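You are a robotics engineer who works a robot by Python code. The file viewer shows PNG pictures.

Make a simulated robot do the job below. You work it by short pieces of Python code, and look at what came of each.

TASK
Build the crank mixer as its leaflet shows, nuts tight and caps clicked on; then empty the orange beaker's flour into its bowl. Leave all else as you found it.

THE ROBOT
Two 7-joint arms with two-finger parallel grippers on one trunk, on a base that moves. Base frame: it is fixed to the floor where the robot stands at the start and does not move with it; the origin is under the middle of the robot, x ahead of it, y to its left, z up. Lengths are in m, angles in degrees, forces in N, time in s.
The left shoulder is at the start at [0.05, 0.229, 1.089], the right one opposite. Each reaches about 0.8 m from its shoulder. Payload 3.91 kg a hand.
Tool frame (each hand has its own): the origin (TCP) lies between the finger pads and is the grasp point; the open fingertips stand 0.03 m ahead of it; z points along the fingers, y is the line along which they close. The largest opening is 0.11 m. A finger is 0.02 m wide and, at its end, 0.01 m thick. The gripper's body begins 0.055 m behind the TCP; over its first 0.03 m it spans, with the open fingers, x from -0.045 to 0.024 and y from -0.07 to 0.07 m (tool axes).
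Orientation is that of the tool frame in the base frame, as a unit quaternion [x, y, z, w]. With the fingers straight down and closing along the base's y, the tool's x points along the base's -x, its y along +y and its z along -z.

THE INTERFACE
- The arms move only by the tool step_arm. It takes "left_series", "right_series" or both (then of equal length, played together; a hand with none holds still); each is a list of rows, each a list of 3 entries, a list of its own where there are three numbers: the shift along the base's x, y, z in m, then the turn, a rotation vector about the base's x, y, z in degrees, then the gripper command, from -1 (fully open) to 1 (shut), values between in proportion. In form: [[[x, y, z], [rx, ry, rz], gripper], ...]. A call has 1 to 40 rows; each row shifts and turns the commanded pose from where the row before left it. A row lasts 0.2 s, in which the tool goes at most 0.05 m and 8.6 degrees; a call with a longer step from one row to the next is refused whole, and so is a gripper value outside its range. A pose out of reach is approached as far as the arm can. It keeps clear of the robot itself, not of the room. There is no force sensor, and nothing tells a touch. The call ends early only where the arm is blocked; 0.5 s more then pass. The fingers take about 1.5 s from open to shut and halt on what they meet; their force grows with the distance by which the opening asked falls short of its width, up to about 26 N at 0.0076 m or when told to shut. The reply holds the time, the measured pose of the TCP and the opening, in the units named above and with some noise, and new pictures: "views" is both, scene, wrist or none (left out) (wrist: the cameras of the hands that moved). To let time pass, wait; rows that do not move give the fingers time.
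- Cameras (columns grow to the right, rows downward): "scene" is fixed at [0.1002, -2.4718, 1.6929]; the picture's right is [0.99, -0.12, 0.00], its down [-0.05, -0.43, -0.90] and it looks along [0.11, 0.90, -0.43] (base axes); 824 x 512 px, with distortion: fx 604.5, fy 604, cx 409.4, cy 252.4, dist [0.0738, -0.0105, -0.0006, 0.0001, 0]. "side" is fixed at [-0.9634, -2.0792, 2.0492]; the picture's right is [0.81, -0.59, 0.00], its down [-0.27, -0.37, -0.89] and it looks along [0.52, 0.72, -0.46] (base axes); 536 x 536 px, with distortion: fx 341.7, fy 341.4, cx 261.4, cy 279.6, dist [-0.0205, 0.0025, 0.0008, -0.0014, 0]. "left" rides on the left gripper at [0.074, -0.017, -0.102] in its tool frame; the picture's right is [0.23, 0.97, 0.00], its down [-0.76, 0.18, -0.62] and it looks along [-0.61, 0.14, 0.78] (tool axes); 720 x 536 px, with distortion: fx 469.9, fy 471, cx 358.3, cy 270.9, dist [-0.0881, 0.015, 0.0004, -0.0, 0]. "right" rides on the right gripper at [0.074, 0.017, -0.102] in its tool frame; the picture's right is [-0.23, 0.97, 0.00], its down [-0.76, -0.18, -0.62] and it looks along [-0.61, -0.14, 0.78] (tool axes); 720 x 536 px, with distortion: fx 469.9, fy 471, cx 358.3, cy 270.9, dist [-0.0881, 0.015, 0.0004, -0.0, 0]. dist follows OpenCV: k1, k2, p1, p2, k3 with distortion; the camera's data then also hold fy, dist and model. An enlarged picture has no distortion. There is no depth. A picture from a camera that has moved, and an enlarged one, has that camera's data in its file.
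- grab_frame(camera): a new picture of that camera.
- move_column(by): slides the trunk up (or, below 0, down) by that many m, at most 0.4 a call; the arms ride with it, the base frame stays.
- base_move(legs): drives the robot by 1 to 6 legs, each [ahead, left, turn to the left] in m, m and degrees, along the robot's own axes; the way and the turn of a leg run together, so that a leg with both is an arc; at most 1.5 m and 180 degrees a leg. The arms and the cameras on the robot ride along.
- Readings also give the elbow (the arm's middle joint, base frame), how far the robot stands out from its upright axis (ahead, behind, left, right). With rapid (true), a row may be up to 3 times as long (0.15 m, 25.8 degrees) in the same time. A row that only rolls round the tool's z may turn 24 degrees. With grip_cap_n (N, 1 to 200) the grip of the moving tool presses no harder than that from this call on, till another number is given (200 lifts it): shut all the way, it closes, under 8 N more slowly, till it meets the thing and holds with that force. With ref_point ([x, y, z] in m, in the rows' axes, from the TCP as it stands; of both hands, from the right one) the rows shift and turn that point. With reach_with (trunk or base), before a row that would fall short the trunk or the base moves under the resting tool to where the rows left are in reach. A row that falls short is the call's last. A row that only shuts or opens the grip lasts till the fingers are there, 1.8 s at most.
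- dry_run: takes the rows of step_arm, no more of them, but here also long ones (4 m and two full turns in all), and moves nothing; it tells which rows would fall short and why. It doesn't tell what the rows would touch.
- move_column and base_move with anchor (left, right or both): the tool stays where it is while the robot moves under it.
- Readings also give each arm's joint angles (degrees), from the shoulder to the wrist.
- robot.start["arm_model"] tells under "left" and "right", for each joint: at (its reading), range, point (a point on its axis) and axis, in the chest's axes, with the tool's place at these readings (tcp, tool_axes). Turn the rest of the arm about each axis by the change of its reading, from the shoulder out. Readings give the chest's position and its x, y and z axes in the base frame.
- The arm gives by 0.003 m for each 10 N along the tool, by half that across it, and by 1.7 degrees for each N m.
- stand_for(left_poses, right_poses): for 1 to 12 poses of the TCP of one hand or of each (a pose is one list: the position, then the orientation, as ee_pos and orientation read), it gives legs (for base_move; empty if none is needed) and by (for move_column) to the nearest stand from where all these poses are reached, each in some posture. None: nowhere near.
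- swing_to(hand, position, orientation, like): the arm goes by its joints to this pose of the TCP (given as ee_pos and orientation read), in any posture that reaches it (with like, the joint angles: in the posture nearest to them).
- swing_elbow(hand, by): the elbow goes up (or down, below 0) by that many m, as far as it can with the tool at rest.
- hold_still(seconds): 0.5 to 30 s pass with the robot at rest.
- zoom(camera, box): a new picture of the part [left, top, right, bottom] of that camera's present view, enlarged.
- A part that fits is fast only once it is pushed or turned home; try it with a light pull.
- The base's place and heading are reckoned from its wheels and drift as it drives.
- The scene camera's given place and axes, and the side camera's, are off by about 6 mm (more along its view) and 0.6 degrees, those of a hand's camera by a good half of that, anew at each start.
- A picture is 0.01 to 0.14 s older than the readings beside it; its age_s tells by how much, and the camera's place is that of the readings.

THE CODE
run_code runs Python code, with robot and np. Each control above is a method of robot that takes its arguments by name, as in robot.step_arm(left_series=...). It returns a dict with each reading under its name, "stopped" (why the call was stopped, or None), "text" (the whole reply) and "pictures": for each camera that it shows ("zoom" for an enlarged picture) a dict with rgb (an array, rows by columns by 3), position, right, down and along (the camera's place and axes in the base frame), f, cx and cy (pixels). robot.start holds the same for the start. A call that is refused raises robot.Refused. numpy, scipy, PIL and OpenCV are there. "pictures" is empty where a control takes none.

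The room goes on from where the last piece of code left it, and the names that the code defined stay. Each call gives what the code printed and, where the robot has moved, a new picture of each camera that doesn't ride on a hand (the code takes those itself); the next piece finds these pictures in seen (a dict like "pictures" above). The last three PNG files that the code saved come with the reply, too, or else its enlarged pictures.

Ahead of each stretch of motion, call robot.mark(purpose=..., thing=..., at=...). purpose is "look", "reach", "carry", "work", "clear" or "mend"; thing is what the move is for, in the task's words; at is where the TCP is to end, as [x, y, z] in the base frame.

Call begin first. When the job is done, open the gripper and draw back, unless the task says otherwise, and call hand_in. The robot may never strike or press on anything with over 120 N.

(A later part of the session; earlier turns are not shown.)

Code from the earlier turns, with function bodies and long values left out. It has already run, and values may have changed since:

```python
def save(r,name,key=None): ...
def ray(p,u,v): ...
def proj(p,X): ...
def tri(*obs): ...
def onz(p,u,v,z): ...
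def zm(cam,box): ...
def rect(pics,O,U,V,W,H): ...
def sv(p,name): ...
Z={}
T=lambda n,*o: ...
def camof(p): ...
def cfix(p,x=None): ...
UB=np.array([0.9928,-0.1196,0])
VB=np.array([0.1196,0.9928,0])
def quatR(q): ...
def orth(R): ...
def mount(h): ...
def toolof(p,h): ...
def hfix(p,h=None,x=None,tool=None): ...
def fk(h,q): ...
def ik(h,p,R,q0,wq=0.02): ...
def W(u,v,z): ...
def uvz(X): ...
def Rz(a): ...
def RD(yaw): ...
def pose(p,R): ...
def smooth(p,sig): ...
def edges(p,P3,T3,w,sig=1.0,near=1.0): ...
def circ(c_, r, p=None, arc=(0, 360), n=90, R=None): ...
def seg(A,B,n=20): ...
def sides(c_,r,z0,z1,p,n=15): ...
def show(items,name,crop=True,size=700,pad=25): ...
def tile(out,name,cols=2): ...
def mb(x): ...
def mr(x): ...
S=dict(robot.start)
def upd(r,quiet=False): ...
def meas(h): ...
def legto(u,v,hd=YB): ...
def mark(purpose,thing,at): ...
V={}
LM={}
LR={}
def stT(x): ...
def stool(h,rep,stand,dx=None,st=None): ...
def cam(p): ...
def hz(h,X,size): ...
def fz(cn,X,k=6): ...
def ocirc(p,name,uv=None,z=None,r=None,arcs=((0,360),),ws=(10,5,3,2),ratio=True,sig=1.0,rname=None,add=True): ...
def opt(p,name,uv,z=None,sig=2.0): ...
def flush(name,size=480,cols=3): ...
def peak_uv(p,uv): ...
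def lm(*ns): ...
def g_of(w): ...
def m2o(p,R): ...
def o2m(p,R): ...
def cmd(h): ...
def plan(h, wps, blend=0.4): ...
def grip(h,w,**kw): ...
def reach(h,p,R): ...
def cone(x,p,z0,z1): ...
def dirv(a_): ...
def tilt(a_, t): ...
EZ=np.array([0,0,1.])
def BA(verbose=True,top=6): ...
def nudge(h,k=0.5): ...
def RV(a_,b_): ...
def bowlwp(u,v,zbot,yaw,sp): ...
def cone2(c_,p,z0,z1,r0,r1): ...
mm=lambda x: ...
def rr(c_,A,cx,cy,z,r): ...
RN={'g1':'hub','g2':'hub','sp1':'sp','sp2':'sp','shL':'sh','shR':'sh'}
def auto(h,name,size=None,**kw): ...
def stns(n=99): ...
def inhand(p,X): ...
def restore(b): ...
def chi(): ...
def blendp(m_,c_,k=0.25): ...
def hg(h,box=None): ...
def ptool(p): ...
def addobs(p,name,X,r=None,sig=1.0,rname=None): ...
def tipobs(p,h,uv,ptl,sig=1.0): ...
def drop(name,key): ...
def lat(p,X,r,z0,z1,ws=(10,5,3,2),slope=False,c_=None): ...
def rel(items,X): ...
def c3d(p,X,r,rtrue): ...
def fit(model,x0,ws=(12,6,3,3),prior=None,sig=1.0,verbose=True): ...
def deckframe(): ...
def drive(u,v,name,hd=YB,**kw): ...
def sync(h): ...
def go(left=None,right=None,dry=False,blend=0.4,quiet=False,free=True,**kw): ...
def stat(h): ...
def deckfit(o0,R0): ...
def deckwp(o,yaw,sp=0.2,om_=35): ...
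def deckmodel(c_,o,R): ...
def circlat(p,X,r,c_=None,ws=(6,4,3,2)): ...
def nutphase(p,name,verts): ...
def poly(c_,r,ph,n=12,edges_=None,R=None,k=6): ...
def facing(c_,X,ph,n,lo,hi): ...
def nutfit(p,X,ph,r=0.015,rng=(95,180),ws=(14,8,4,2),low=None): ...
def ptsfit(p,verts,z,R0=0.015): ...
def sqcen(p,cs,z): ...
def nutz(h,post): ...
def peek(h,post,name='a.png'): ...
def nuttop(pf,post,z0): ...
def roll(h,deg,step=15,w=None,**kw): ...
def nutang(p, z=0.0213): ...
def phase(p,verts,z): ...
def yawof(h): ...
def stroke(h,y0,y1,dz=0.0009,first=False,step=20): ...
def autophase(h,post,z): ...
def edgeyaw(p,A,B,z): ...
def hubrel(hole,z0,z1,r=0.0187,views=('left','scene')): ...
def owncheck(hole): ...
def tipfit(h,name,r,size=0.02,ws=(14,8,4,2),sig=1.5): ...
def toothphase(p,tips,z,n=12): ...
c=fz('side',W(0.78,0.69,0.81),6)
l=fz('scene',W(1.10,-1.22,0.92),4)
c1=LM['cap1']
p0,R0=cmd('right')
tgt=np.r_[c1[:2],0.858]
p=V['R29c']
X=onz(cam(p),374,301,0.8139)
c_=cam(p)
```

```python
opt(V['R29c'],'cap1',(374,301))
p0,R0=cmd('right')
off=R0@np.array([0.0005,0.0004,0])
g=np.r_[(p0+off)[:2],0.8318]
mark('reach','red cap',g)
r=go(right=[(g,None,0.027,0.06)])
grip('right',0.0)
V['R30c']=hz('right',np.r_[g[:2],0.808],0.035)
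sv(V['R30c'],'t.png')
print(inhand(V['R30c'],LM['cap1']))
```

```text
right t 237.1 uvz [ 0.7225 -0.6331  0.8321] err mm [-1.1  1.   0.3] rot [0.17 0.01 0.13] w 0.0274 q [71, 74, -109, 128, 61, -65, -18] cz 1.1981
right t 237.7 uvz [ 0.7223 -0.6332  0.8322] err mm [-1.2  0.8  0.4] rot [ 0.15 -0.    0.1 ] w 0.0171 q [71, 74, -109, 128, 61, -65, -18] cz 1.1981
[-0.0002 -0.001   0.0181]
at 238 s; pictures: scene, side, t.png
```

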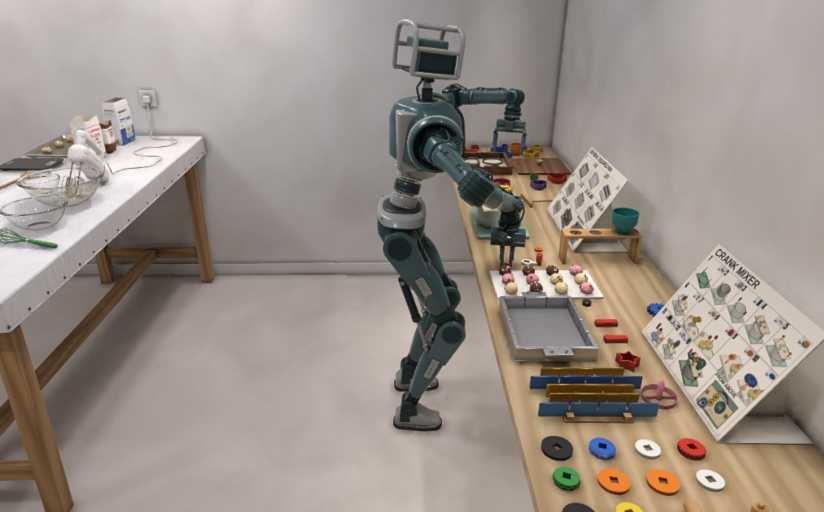

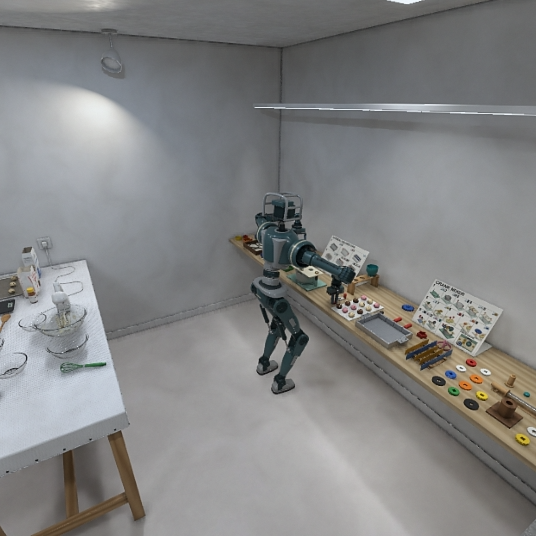

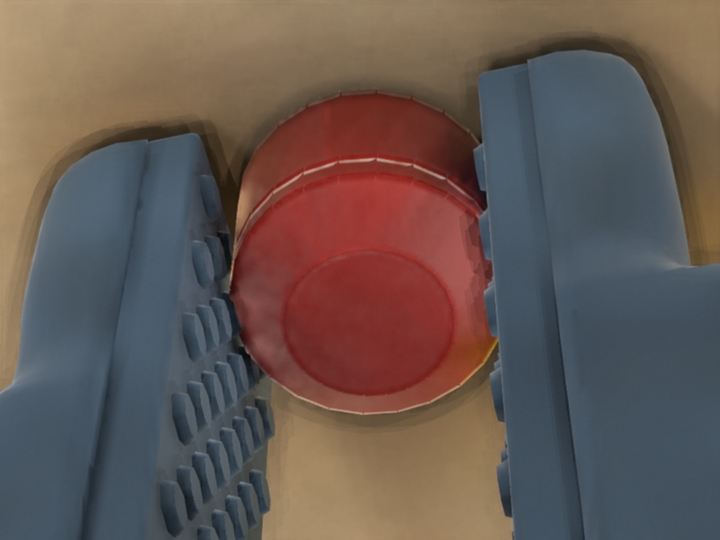

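```python
p0,R0=cmd('right')
tgt=np.r_[LM['tB'][:2],1.013]
mark('carry','red cap',tgt)
r=go(right=[(p0+0.05*EZ,None,None,0.12),(W(0.735,-0.57,0.99),None,None),(W(0.765,-0.33,1.03),None,None),(tgt,RD(80),None,0.12)])
V['R31c']=hz('right',LM['tB']+0.012*EZ,0.05)
V['L27c']=hz('left',LM['tB']+0.015*EZ,0.07)
tile([V['R31c'],V['L27c']],'t.png')
```

```text
right t 241.4 uvz [ 0.7719 -0.2253  1.0112] err mm [-0.4  1.3 -1.8] rot [-0.2   0.09  0.09] w 0.0171 q [92, -4, -92, 92, 92, -88, 17] cz 1.1986
at 241 s; pictures: scene, side, t.png
```

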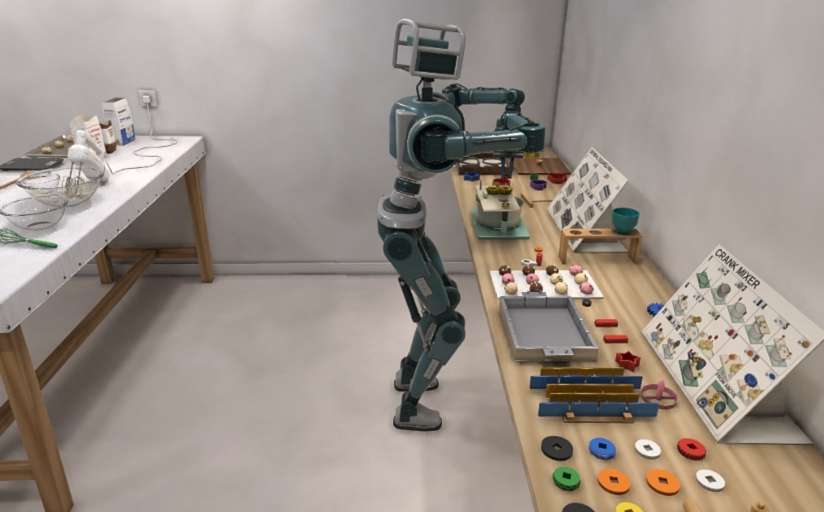

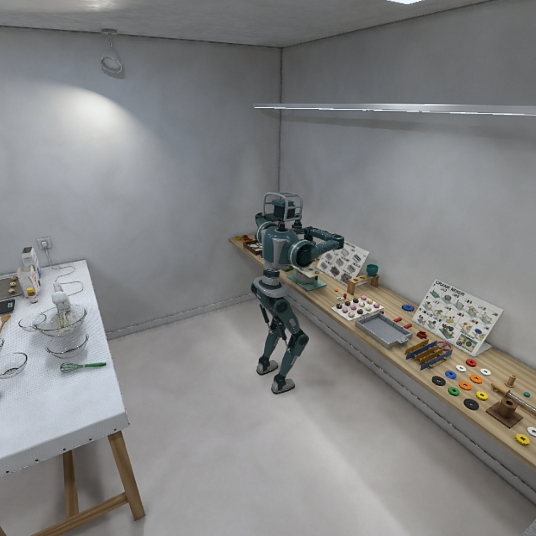

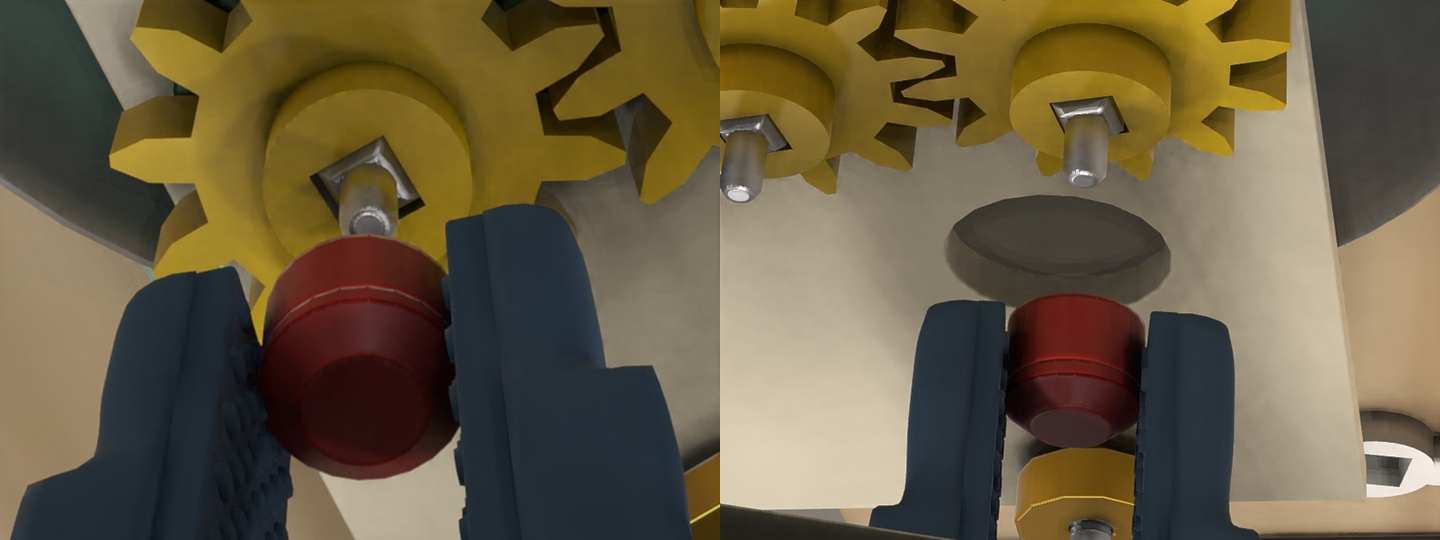

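```python
a,b=V['R31c'],V['L27c']
opt(a,'tB',(368,223),sig=1.5); opt(b,'tB',(363,181),sig=1.5); opt(b,'tA',(19,196)); BA(1)
T_,e1=tri((cam(a),368,223),(cam(b),363,181)); C_,e2=tri((cam(a),366,410),(cam(b),350,428))
print(uvz(T_),e1,uvz(C_),e2,(uvz(C_)-uvz(T_))*1000)
print('inhand cap',inhand(a,C_), 'tool',uvz(ptool(a)[0]))
pt=ptool(a)[0]
C2=onz(cam(a),366,410,pt[2]-0.0181); T2=onz(cam(a),368,223,LM['tB'][2]); print((uvz(C2)-uvz(T2))*1000, inhand(a,C2))
```

```text
worst [(1.2, ('stn', ('right', 2))), (1.2, (('side', 0), 'postR')), (1.2, ('stn', ('right', 107))), (0.9, ('stn', ('right', 34))), (0.9, ('stn', ('right', 113))), (0.8, ('stn', ('right', 24)))]
[ 0.7723 -0.2263  0.9584] [0.0, 0.0] [ 0.7722 -0.227   0.995 ] [0.0002, 0.0002] [-0.0583 -0.7367 36.531 ]
inhand cap [0.0007 0.0001 0.0174] tool [ 0.7724 -0.2264  1.0123]
[-0.023  -0.3025 35.8118] [0.0002 0.0001 0.0181]
at 241 s; pictures: none, as the robot has not moved
```

```python
p0,R0=cmd('right')
p1=p0+0.0005*VB
mark('work','red cap',p1-0.036*EZ)
r=go(right=[(p1-0.018*EZ,None,None,0.05),(p1-0.030*EZ,None,None,0.02),(p1-0.0355*EZ,None,None,0.012)],blend=0.3,free=False)
V['R32c']=hz('right',LM['tB']-0.004*EZ,0.045)
V['L28c']=hz('left',LM['tB']-0.004*EZ,0.05)
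tile([V['R32c'],V['L28c']],'t.png')
```

```text
right t 243.3 uvz [ 0.7719 -0.2248  0.9812] err mm [-0.3  1.1  3.9] rot [ 0.04 -0.08 -0.03] w 0.0171 q [90, -5, -95, 92, 90, -85, 17] cz 1.2001
at 243 s; pictures: scene, side, t.png
```

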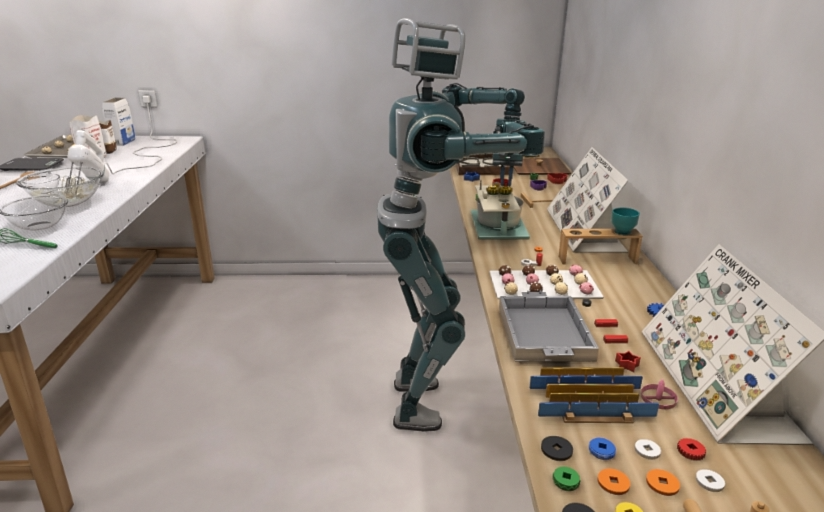

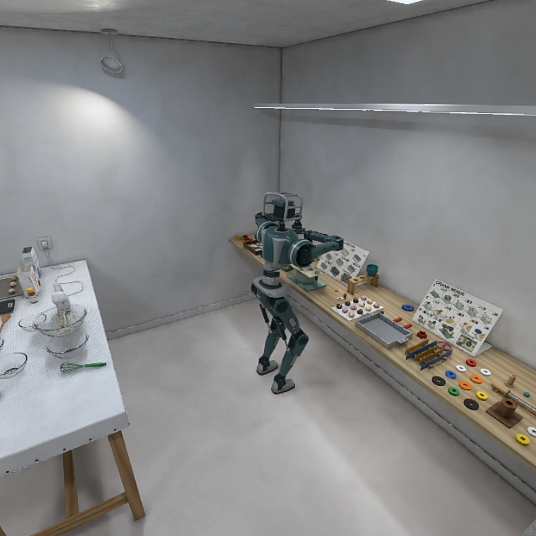

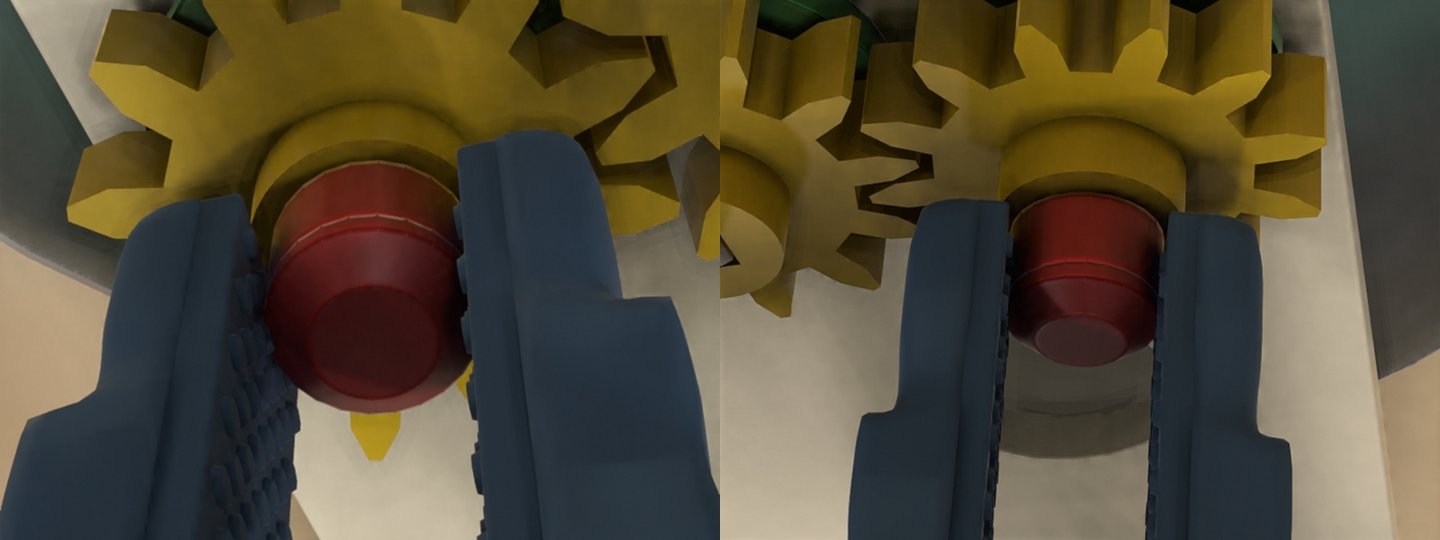

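```python
a,b=V['R32c'],V['L28c']
C_,e2=tri((cam(a),374,341),(cam(b),363,342)); print(uvz(C_),e2,inhand(a,C_))
import json
def box_of(p): return p.get('box')
print([k for k in b.keys()])
p0,R0=cmd('right')
r=go(right=[(p0-0.004*EZ,None,None,0.01)],free=False)
V['R33c']=hz('right',LM['tB']-0.004*EZ,0.045)
V['L29c']=hz('left',LM['tB']-0.004*EZ,0.05)
tile([V['R33c'],V['L29c']],'t.png')
```

```text
[ 0.772  -0.2258  0.9641] [0.0004, 0.0004] [ 0.001  -0.0002  0.0171]
['position', 'right', 'down', 'along', 'f', 'cx', 'cy', 'age_s', 'rgb', 'hand', 'n', 'stand', 'rep', '_c']
right t 244.4 uvz [ 0.7719 -0.2247  0.9812] err mm [-0.4  1.2  7.9] rot [ 0.04 -0.16 -0.04] w 0.0171 q [90, -5, -95, 92, 90, -85, 17] cz 1.2001
at 244 s; pictures: scene, side, t.png
```

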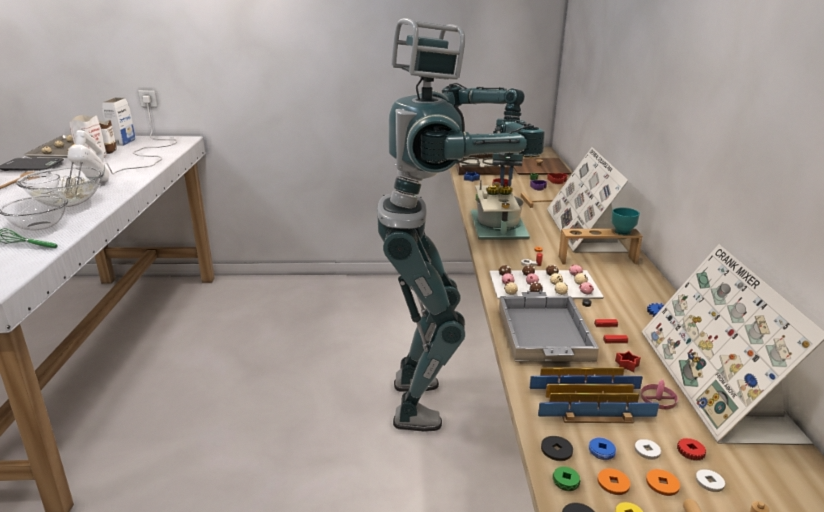

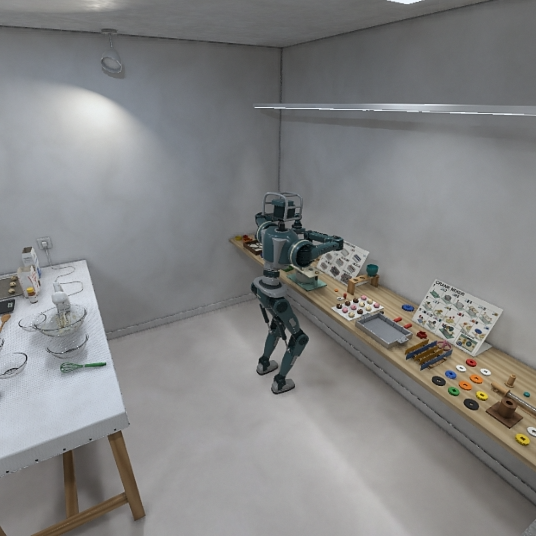

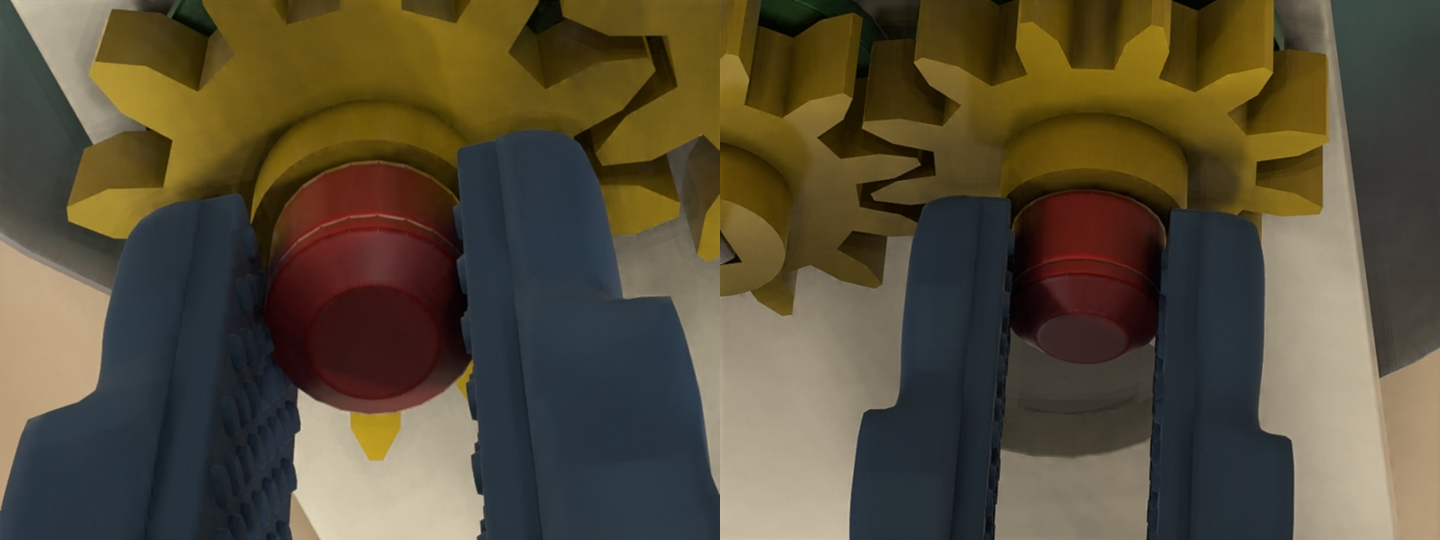

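```python
p0,R0=cmd('right')
mark('work','red cap',p0+0.0115*EZ)
r=go(right=[(p0+0.0115*EZ,None,None,0.03)],free=False)
V['R34c']=hz('right',LM['tB']-0.004*EZ,0.06)
V['L30c']=hz('left',LM['tB']-0.012*EZ,0.08)
tile([V['R34c'],V['L30c']],'t.png')
```

```text
right t 245.5 uvz [ 0.7724 -0.2264  0.985 ] err mm [ 0.2 -0.5  0.2] rot [-0.04  0.01  0.05] w 0.0171 q [90, -5, -95, 92, 90, -85, 17] cz 1.1998
at 246 s; pictures: scene, side, t.png
```

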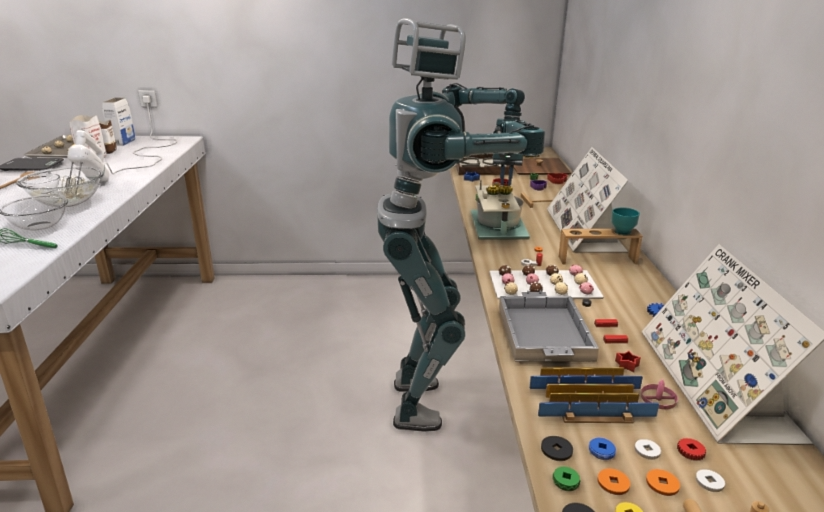

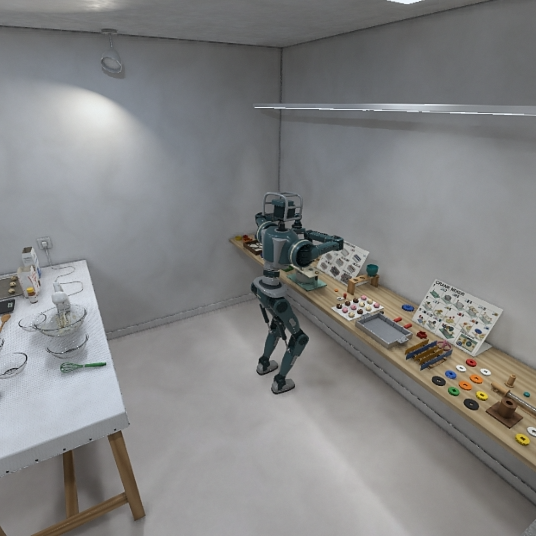

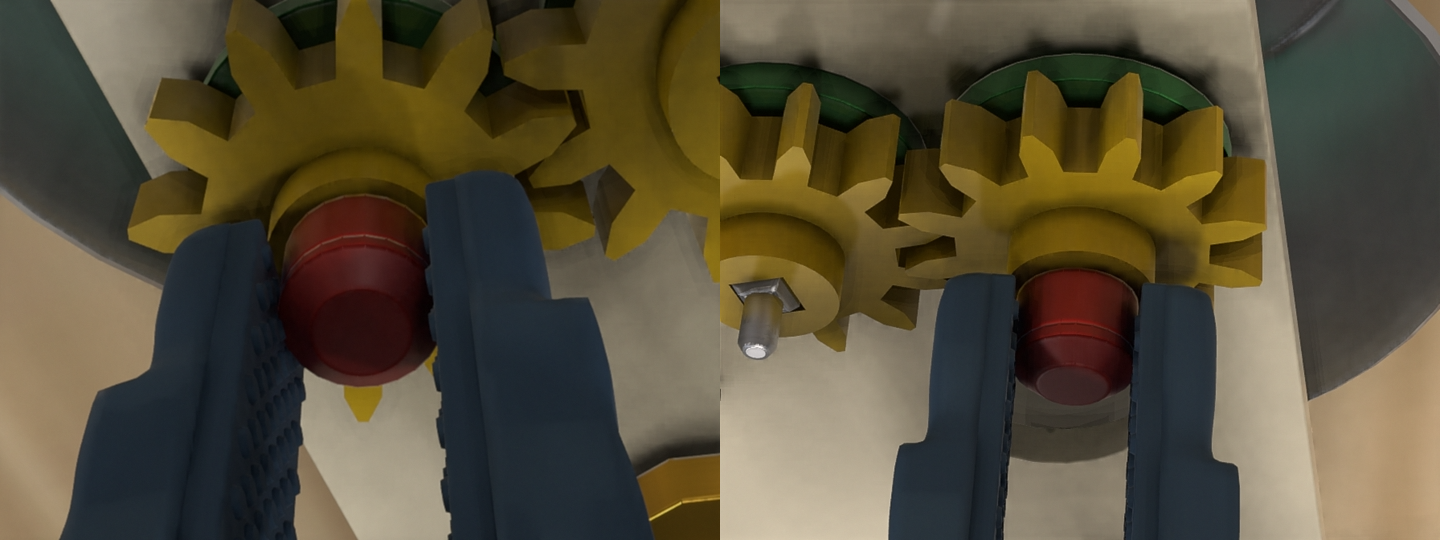

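```python
p0,R0=cmd('right')
mark('work','red cap',p0-0.004*EZ)
r=go(right=[(p0-0.0042*EZ,None,None,0.03)],free=False,quiet=True)
park=W(0.765,-0.42,1.055)
mark('clear','red cap',park)
grip('right',0.032)
r=go(right=[(p0+0.04*EZ,None,None,0.12),(park,tilt(95,12)@RD(95),0.045)])
V['R35']=hg('right'); V['L31']=hz('left',LM['tB']-0.012*EZ-0.02*UB,0.09)
tile([V['R35'],V['L31']],'t.png')
print(r['text'][:2500])
```

```text
right t 246.8 uvz [ 0.7713 -0.2259  0.9799] err mm [-1.  -0.  -0.6] rot [-0.15 -0.12 -0.06] w 0.0319 q [90, -5, -95, 92, 90, -85, 17] cz 1.2001
right t 249.1 uvz [ 0.7641 -0.42    1.055 ] err mm [-0.9 -0.1  0. ] rot [ 0.09  0.02 -0.2 ] w 0.0443 q [92, 40, -82, 127, 98, -84, -8] cz 1.1967
t: 249.1
left_ee_pos: [0.7879, -0.152, 1.0592]
left_orientation: [0.853, 0.505, -0.112, 0.066]
left_grip_width: 0.099
left_joint angles: [95.8, 73.2, -87.5, 116.1, 108.9, -91.0, -68.0]
left_elbow: [0.6059, 0.1055, 1.2073]
right_ee_pos: [0.7094, -0.5087, 1.0555]
right_orientation: [-0.69, 0.716, 0.072, 0.076]
right_grip_width: 0.0443
right_joint angles: [91.5, 40.4, -82.1, 126.9, 97.8, -84.4, -7.6]
right_elbow: [0.6363, -0.8396, 1.2042]
right joints allow a turn about the tool's z of: [180.0, -160.0]
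trunk travel left (down, up): [-0.417, 0.086]
robot x, y, heading: [0.3878, -0.3896, -6.6]
stands out: [0.441, 0.295, 0.583, 0.477]
chest position: [0.3882, -0.3927, 1.1967]
chest axes: [[0.9935, -0.114, 0.0], [0.114, 0.9935, 0.0001], [0.0, -0.0001, 1.0]]
at 249 s; pictures: scene, side, t.png
```

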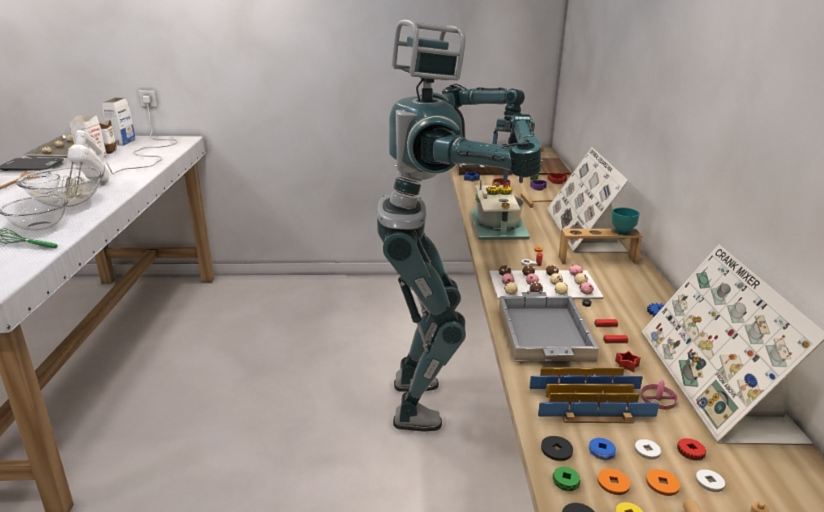

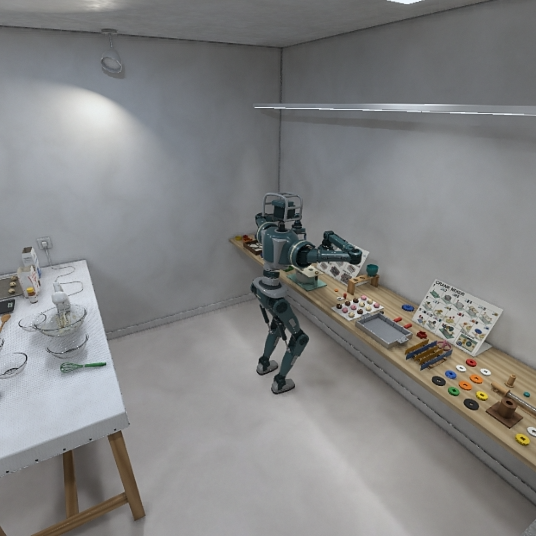

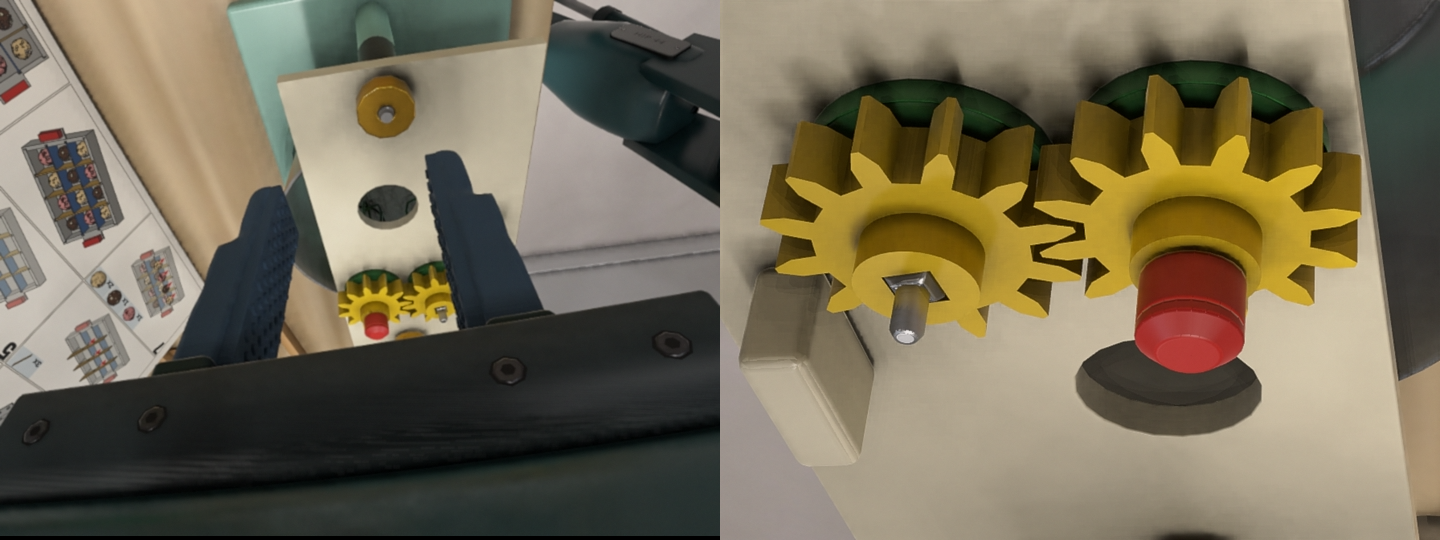

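```python
sc=cfix(seen['scene']) if 'scene' in seen else None
for px in ((300,276),(100,277),(450,272)): print('wall foot',uvz(onz(sc,px[0],px[1],0.0)))
mark('reach','red cap',LM['cap2']+0.02*EZ)
r=drive(0.432,0.17,'C')
for y in (-90,-45,0,45,90):
    print(y); reach('left',np.r_[LM['cap2'][:2],0.832],RD(y))
V['L32']=hg('left'); V['R36']=hg('right'); tile([V['L32'],V['R36']],'t.png')
```

```text
wall foot [-0.2682  0.8665  0.    ]
wall foot [-1.4641  0.8585  0.    ]
wall foot [0.6582 0.9197 0.    ]
left t 253.8 uvz [0.7943 0.454  1.0601] err mm [0. 0. 0.] rot [0. 0. 0.] w 0.099 q [96, 73, -88, 116, 109, -91, -68] cz 1.1968
right t 253.8 uvz [0.7601 0.0888 1.0547] err mm [0. 0. 0.] rot [0. 0. 0.] w 0.0443 q [92, 40, -82, 127, 98, -84, -7] cz 1.1968
[0.4433, 0.1104, -6.6]
-90
left [  73.   81. -104.   76.   95.  -60.  -96.] err 0.0 wrist dist 0.504
-45
left [  74.   81. -105.   76.   95.  -60.  -51.] err 0.0 wrist dist 0.504
0
left [  74.   81. -105.   76.   95.  -60.   -6.] err 0.0 wrist dist 0.504
45
left [  74.   81. -105.   76.   95.  -59.   39.] err 0.0 wrist dist 0.504
90
left [ 106.   77. -146.   77.  -74.   52.  -98.] err 0.0 wrist dist 0.504
at 254 s; pictures: scene, side, t.png
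```

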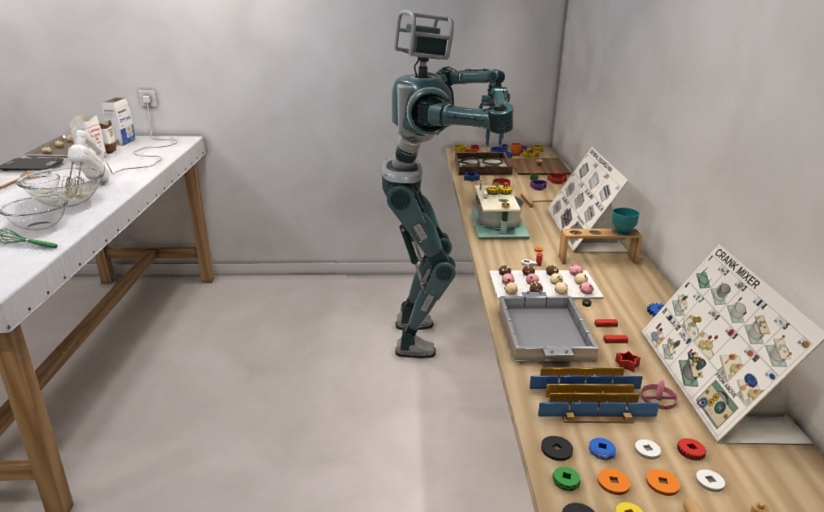

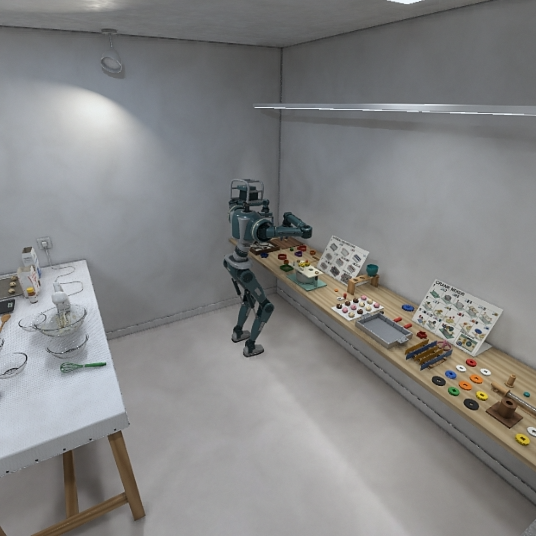

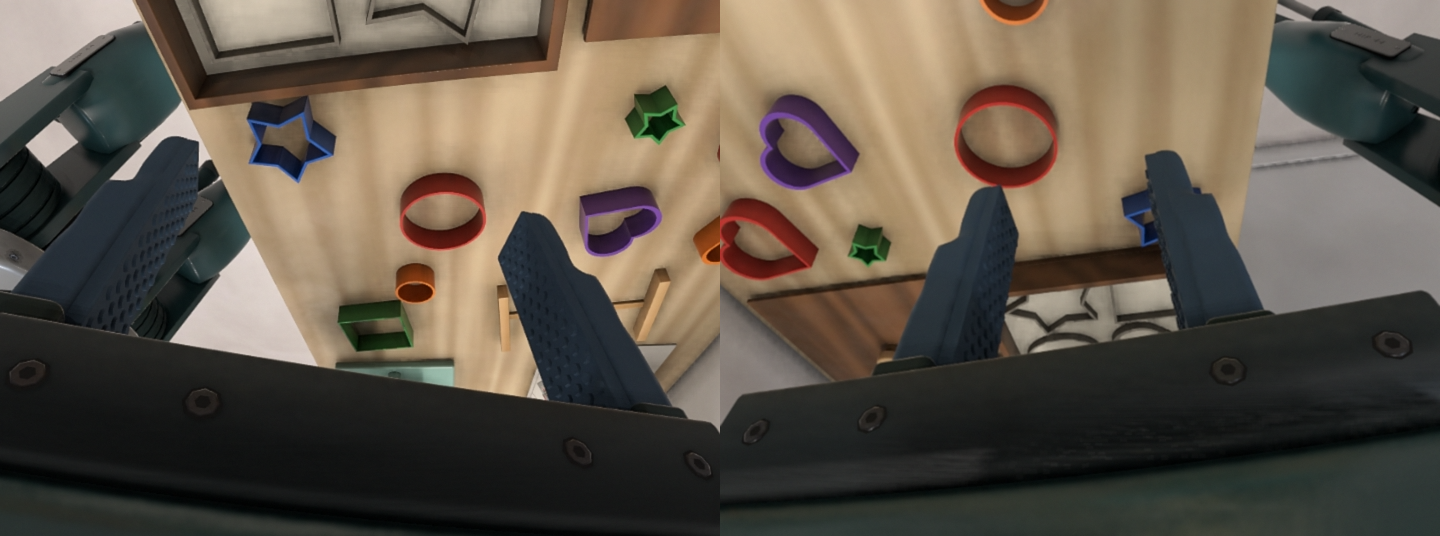

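```python
c1_=cam(Z['s1'])
for px in ((36,74),(300,73),(668,70)): print('bench end',uvz(onz(c1_,px[0],px[1],0.8)))
print(uvz(onz(cam(Z['d_cap2']),130,258,0.8)),uvz(onz(cam(Z['d_cap2']),280,228,0.8)))
def elbow(h,p,R):
    c_=np.array(S['chest position']);Rc=orth(np.array(S['chest axes']).T);p_,R_=m2o(p,R)
    q,e=ik(h,Rc.T@(p_-c_),Rc.T@R_,np.array(S[h+'_joint angles'])); J=fk(h,q)[2]
    return np.round(q),[uvz(o2m(c_+Rc@J[i],np.eye(3))[0]) for i in (1,3,5)]
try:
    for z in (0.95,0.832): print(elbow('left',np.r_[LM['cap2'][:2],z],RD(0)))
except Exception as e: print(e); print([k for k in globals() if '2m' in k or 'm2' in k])
a=fz('scene',W(0.85,0.75,0.81),6); b=fz('scene',W(0.2,0.9,0.0),4)
tile([a,b],'t.png')
```

```text
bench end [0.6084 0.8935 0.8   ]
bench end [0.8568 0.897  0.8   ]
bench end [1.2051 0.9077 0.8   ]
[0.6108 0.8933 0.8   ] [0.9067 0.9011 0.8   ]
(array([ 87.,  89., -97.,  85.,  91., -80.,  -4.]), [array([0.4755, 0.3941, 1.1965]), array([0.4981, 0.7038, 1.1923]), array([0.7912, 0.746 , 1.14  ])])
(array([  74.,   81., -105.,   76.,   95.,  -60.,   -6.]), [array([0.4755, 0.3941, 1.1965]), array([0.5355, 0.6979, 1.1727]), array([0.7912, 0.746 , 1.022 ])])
at 254 s; pictures: t.png
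```

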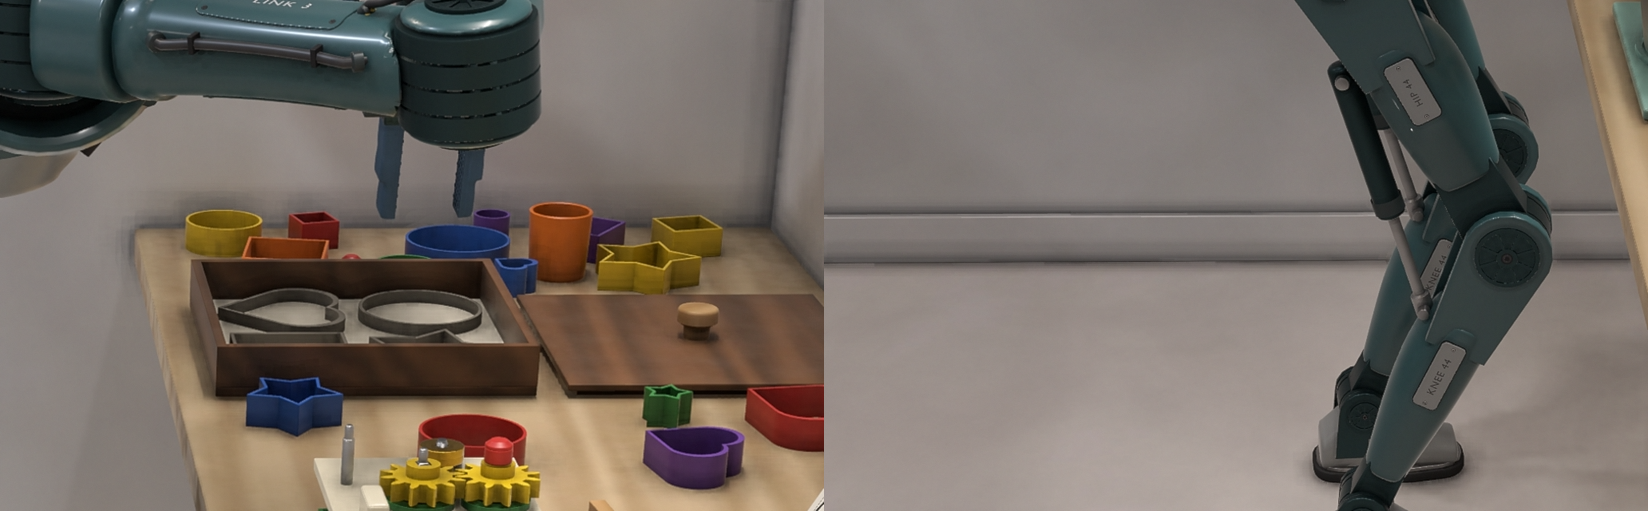

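```python
c2=LM['cap2']
tgt=np.r_[c2[:2],0.905]
mark('reach','red cap',tgt)
r=go(left=[(W(0.791,0.70,1.0),RD(-10),0.04),(tgt,RD(0),0.034,0.15)])
V['L33']=hg('left'); V['L33c']=hz('left',c2-0.005*EZ,0.07)
tile([V['L33'],V['L33c']],'t.png')
```

```text
left t 258.2 uvz [0.7935 0.745  0.9032] err mm [ 2.4 -1.  -1.8] rot [-0.16 -0.18 -0.09] w 0.0344 q [76, 86, -94, 82, 92, -72, -5] cz 1.1969
at 258 s; pictures: scene, side, t.png
```

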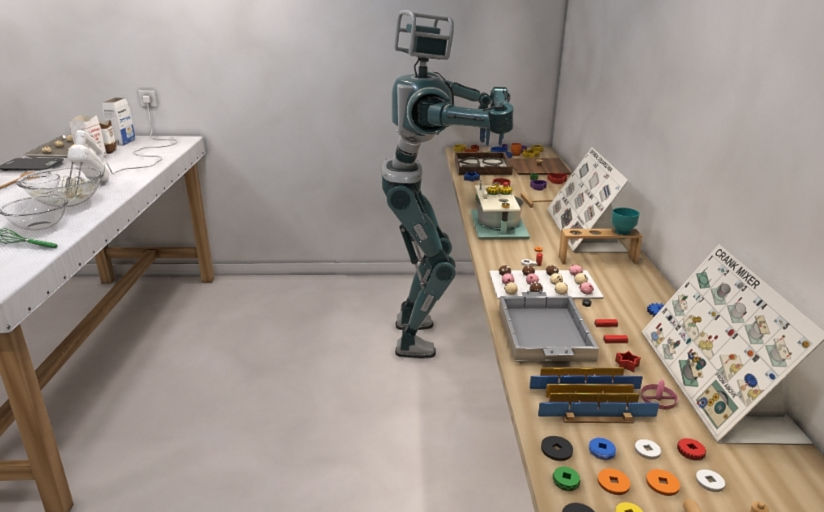

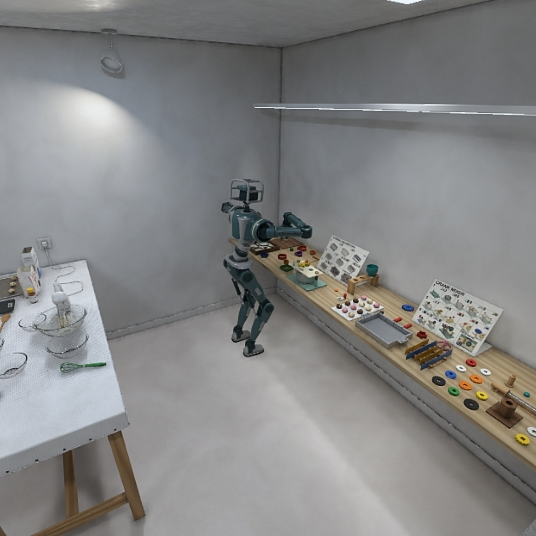

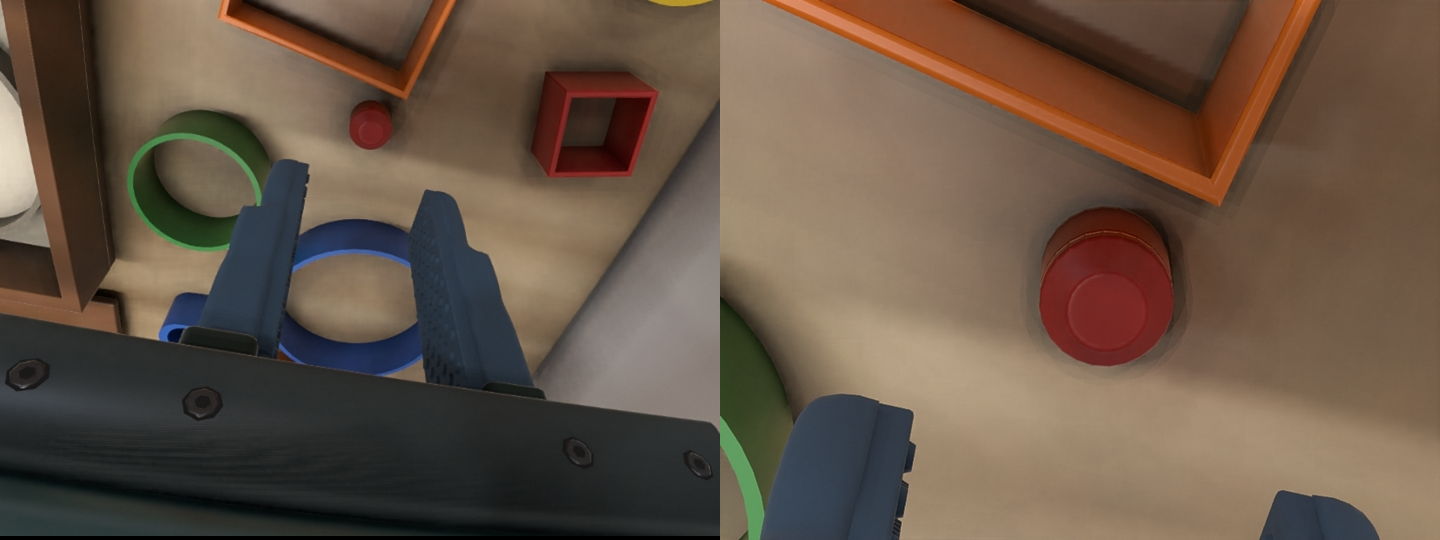

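```python
p=V['L33c'];c_=cam(p)
X=onz(c_,386,311,0.8139); print('cap',uvz(X),inhand(p,X))
for z in (0.82,0.825,0.83): print(z,'orange corner',(uvz(onz(c_,500,204,z))-uvz(X))*1000,'edge',(uvz(onz(c_,45,0,z))-uvz(X))*1000)
print('inner foot',(uvz(onz(c_,478,111,0.8))-uvz(X))*1000)
c0=cam(V['L33'])
print('green foot',(uvz(onz(c0,268,158,0.8))-uvz(X))*1000,'blue foot',(uvz(onz(c0,358,219,0.8))-uvz(X))*1000,'red foot',(uvz(onz(c0,533,150,0.8))-uvz(X))*1000)
print('r check',[np.linalg.norm(onz(c_,u,v,0.811)[:2]-X[:2]) for u,v in ((320,300),(453,300),(386,365))], np.linalg.norm(onz(c_,388,207,0.8)[:2]-X[:2]))
cap2X=X
```

```text
cap [0.793  0.7495 0.8139] [-0.0002  0.0044  0.09  ]
0.82 orange corner [-18.8262   9.5179   6.1   ] edge [-28.7954 -47.1142   6.1   ]
0.825 orange corner [-20.3533   8.6439  11.1   ] edge [-30.0477 -46.4273  11.1   ]
0.83 orange corner [-21.8803   7.7698  16.1   ] edge [-31.2999 -45.7404  16.1   ]
inner foot [-23.5967   6.6755 -13.9   ]
green foot [ 28.3918 -41.6822 -13.9   ] blue foot [ 51.4026   6.7687 -13.9   ] red foot [ -4.4649  76.7777 -13.9   ]
r check [np.float64(0.008811314263131606), np.float64(0.009032983849546096), np.float64(0.008930404878067883)] 0.008968041390006114
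at 258 s; pictures: none, as the robot has not moved
```

```python
p0,R0=cmd('left'); pt=ptool(V['L33c'])[0]; print(uvz(p0),uvz(pt))
g=np.r_[cap2X[:2],0.8325]
mark('reach','red cap',g)
r=go(left=[(g+0.03*EZ,RD(-8),0.03,0.10),(g,RD(-8),0.029,0.05)])
V['L34c']=hz('left',np.r_[g[:2],0.808],0.04)
sv(V['L34c'],'t.png')
```

```text
[0.7923 0.7455 0.9041] [0.7926 0.7453 0.9039]
left t 260.2 uvz [0.7929 0.7485 0.8328] err mm [-0.1 -1.1  0.3] rot [ 0.13  0.08 -0.16] w 0.0288 q [68, 81, -98, 75, 94, -61, -15] cz 1.1969
at 260 s; pictures: scene, side, t.png
```

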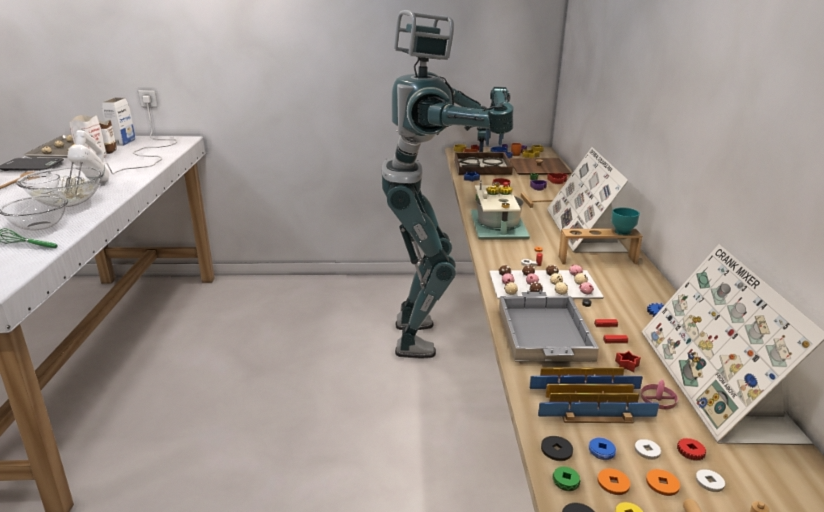

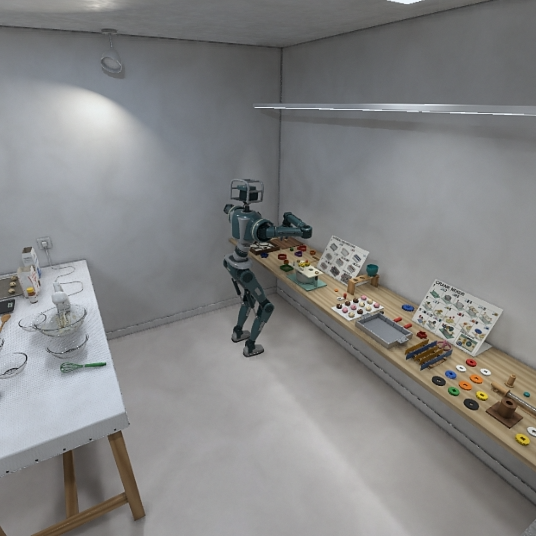

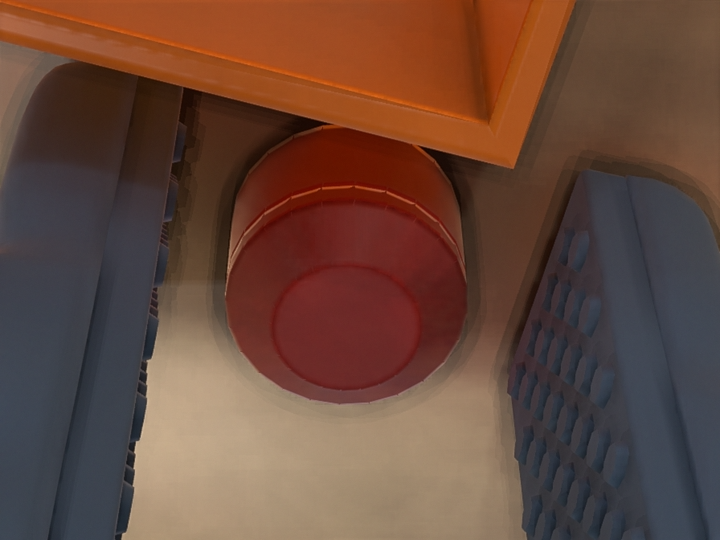

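```python
p=V['L34c']; X=onz(cam(p),346,327,0.8139); print(inhand(p,X))
grip('left',0.0)
V['L35c']=hz('left',np.r_[g[:2],0.808],0.035)
p0,R0=cmd('left')
tgt=W(0.80,0.70,1.02)
mark('carry','red cap',tgt)
r=go(left=[(p0+0.06*EZ,None,None,0.12),(tgt,tilt(0,14)@RD(-8),None)])
V['L36']=hg('left'); V['L36b']=hz('left',W(0.974,0.728,0.84),0.16)
tile([V['L35c'],V['L36'],V['L36b']],'t.png')
```

```text
[-0.001  -0.0005  0.0187]
left t 261.0 uvz [0.7929 0.7485 0.8327] err mm [-0.  -0.7  0.1] rot [ 0.09  0.05 -0.1 ] w 0.0169 q [68, 81, -98, 75, 94, -61, -15] cz 1.1969
left t 263.1 uvz [0.8007 0.6993 1.0208] err mm [ 0.8 -0.6  0.8] rot [-0.16  0.15  0.06] w 0.0169 q [80, 97, -80, 102, 90, -76, -4] cz 1.1969
at 263 s; pictures: scene, side, t.png
```

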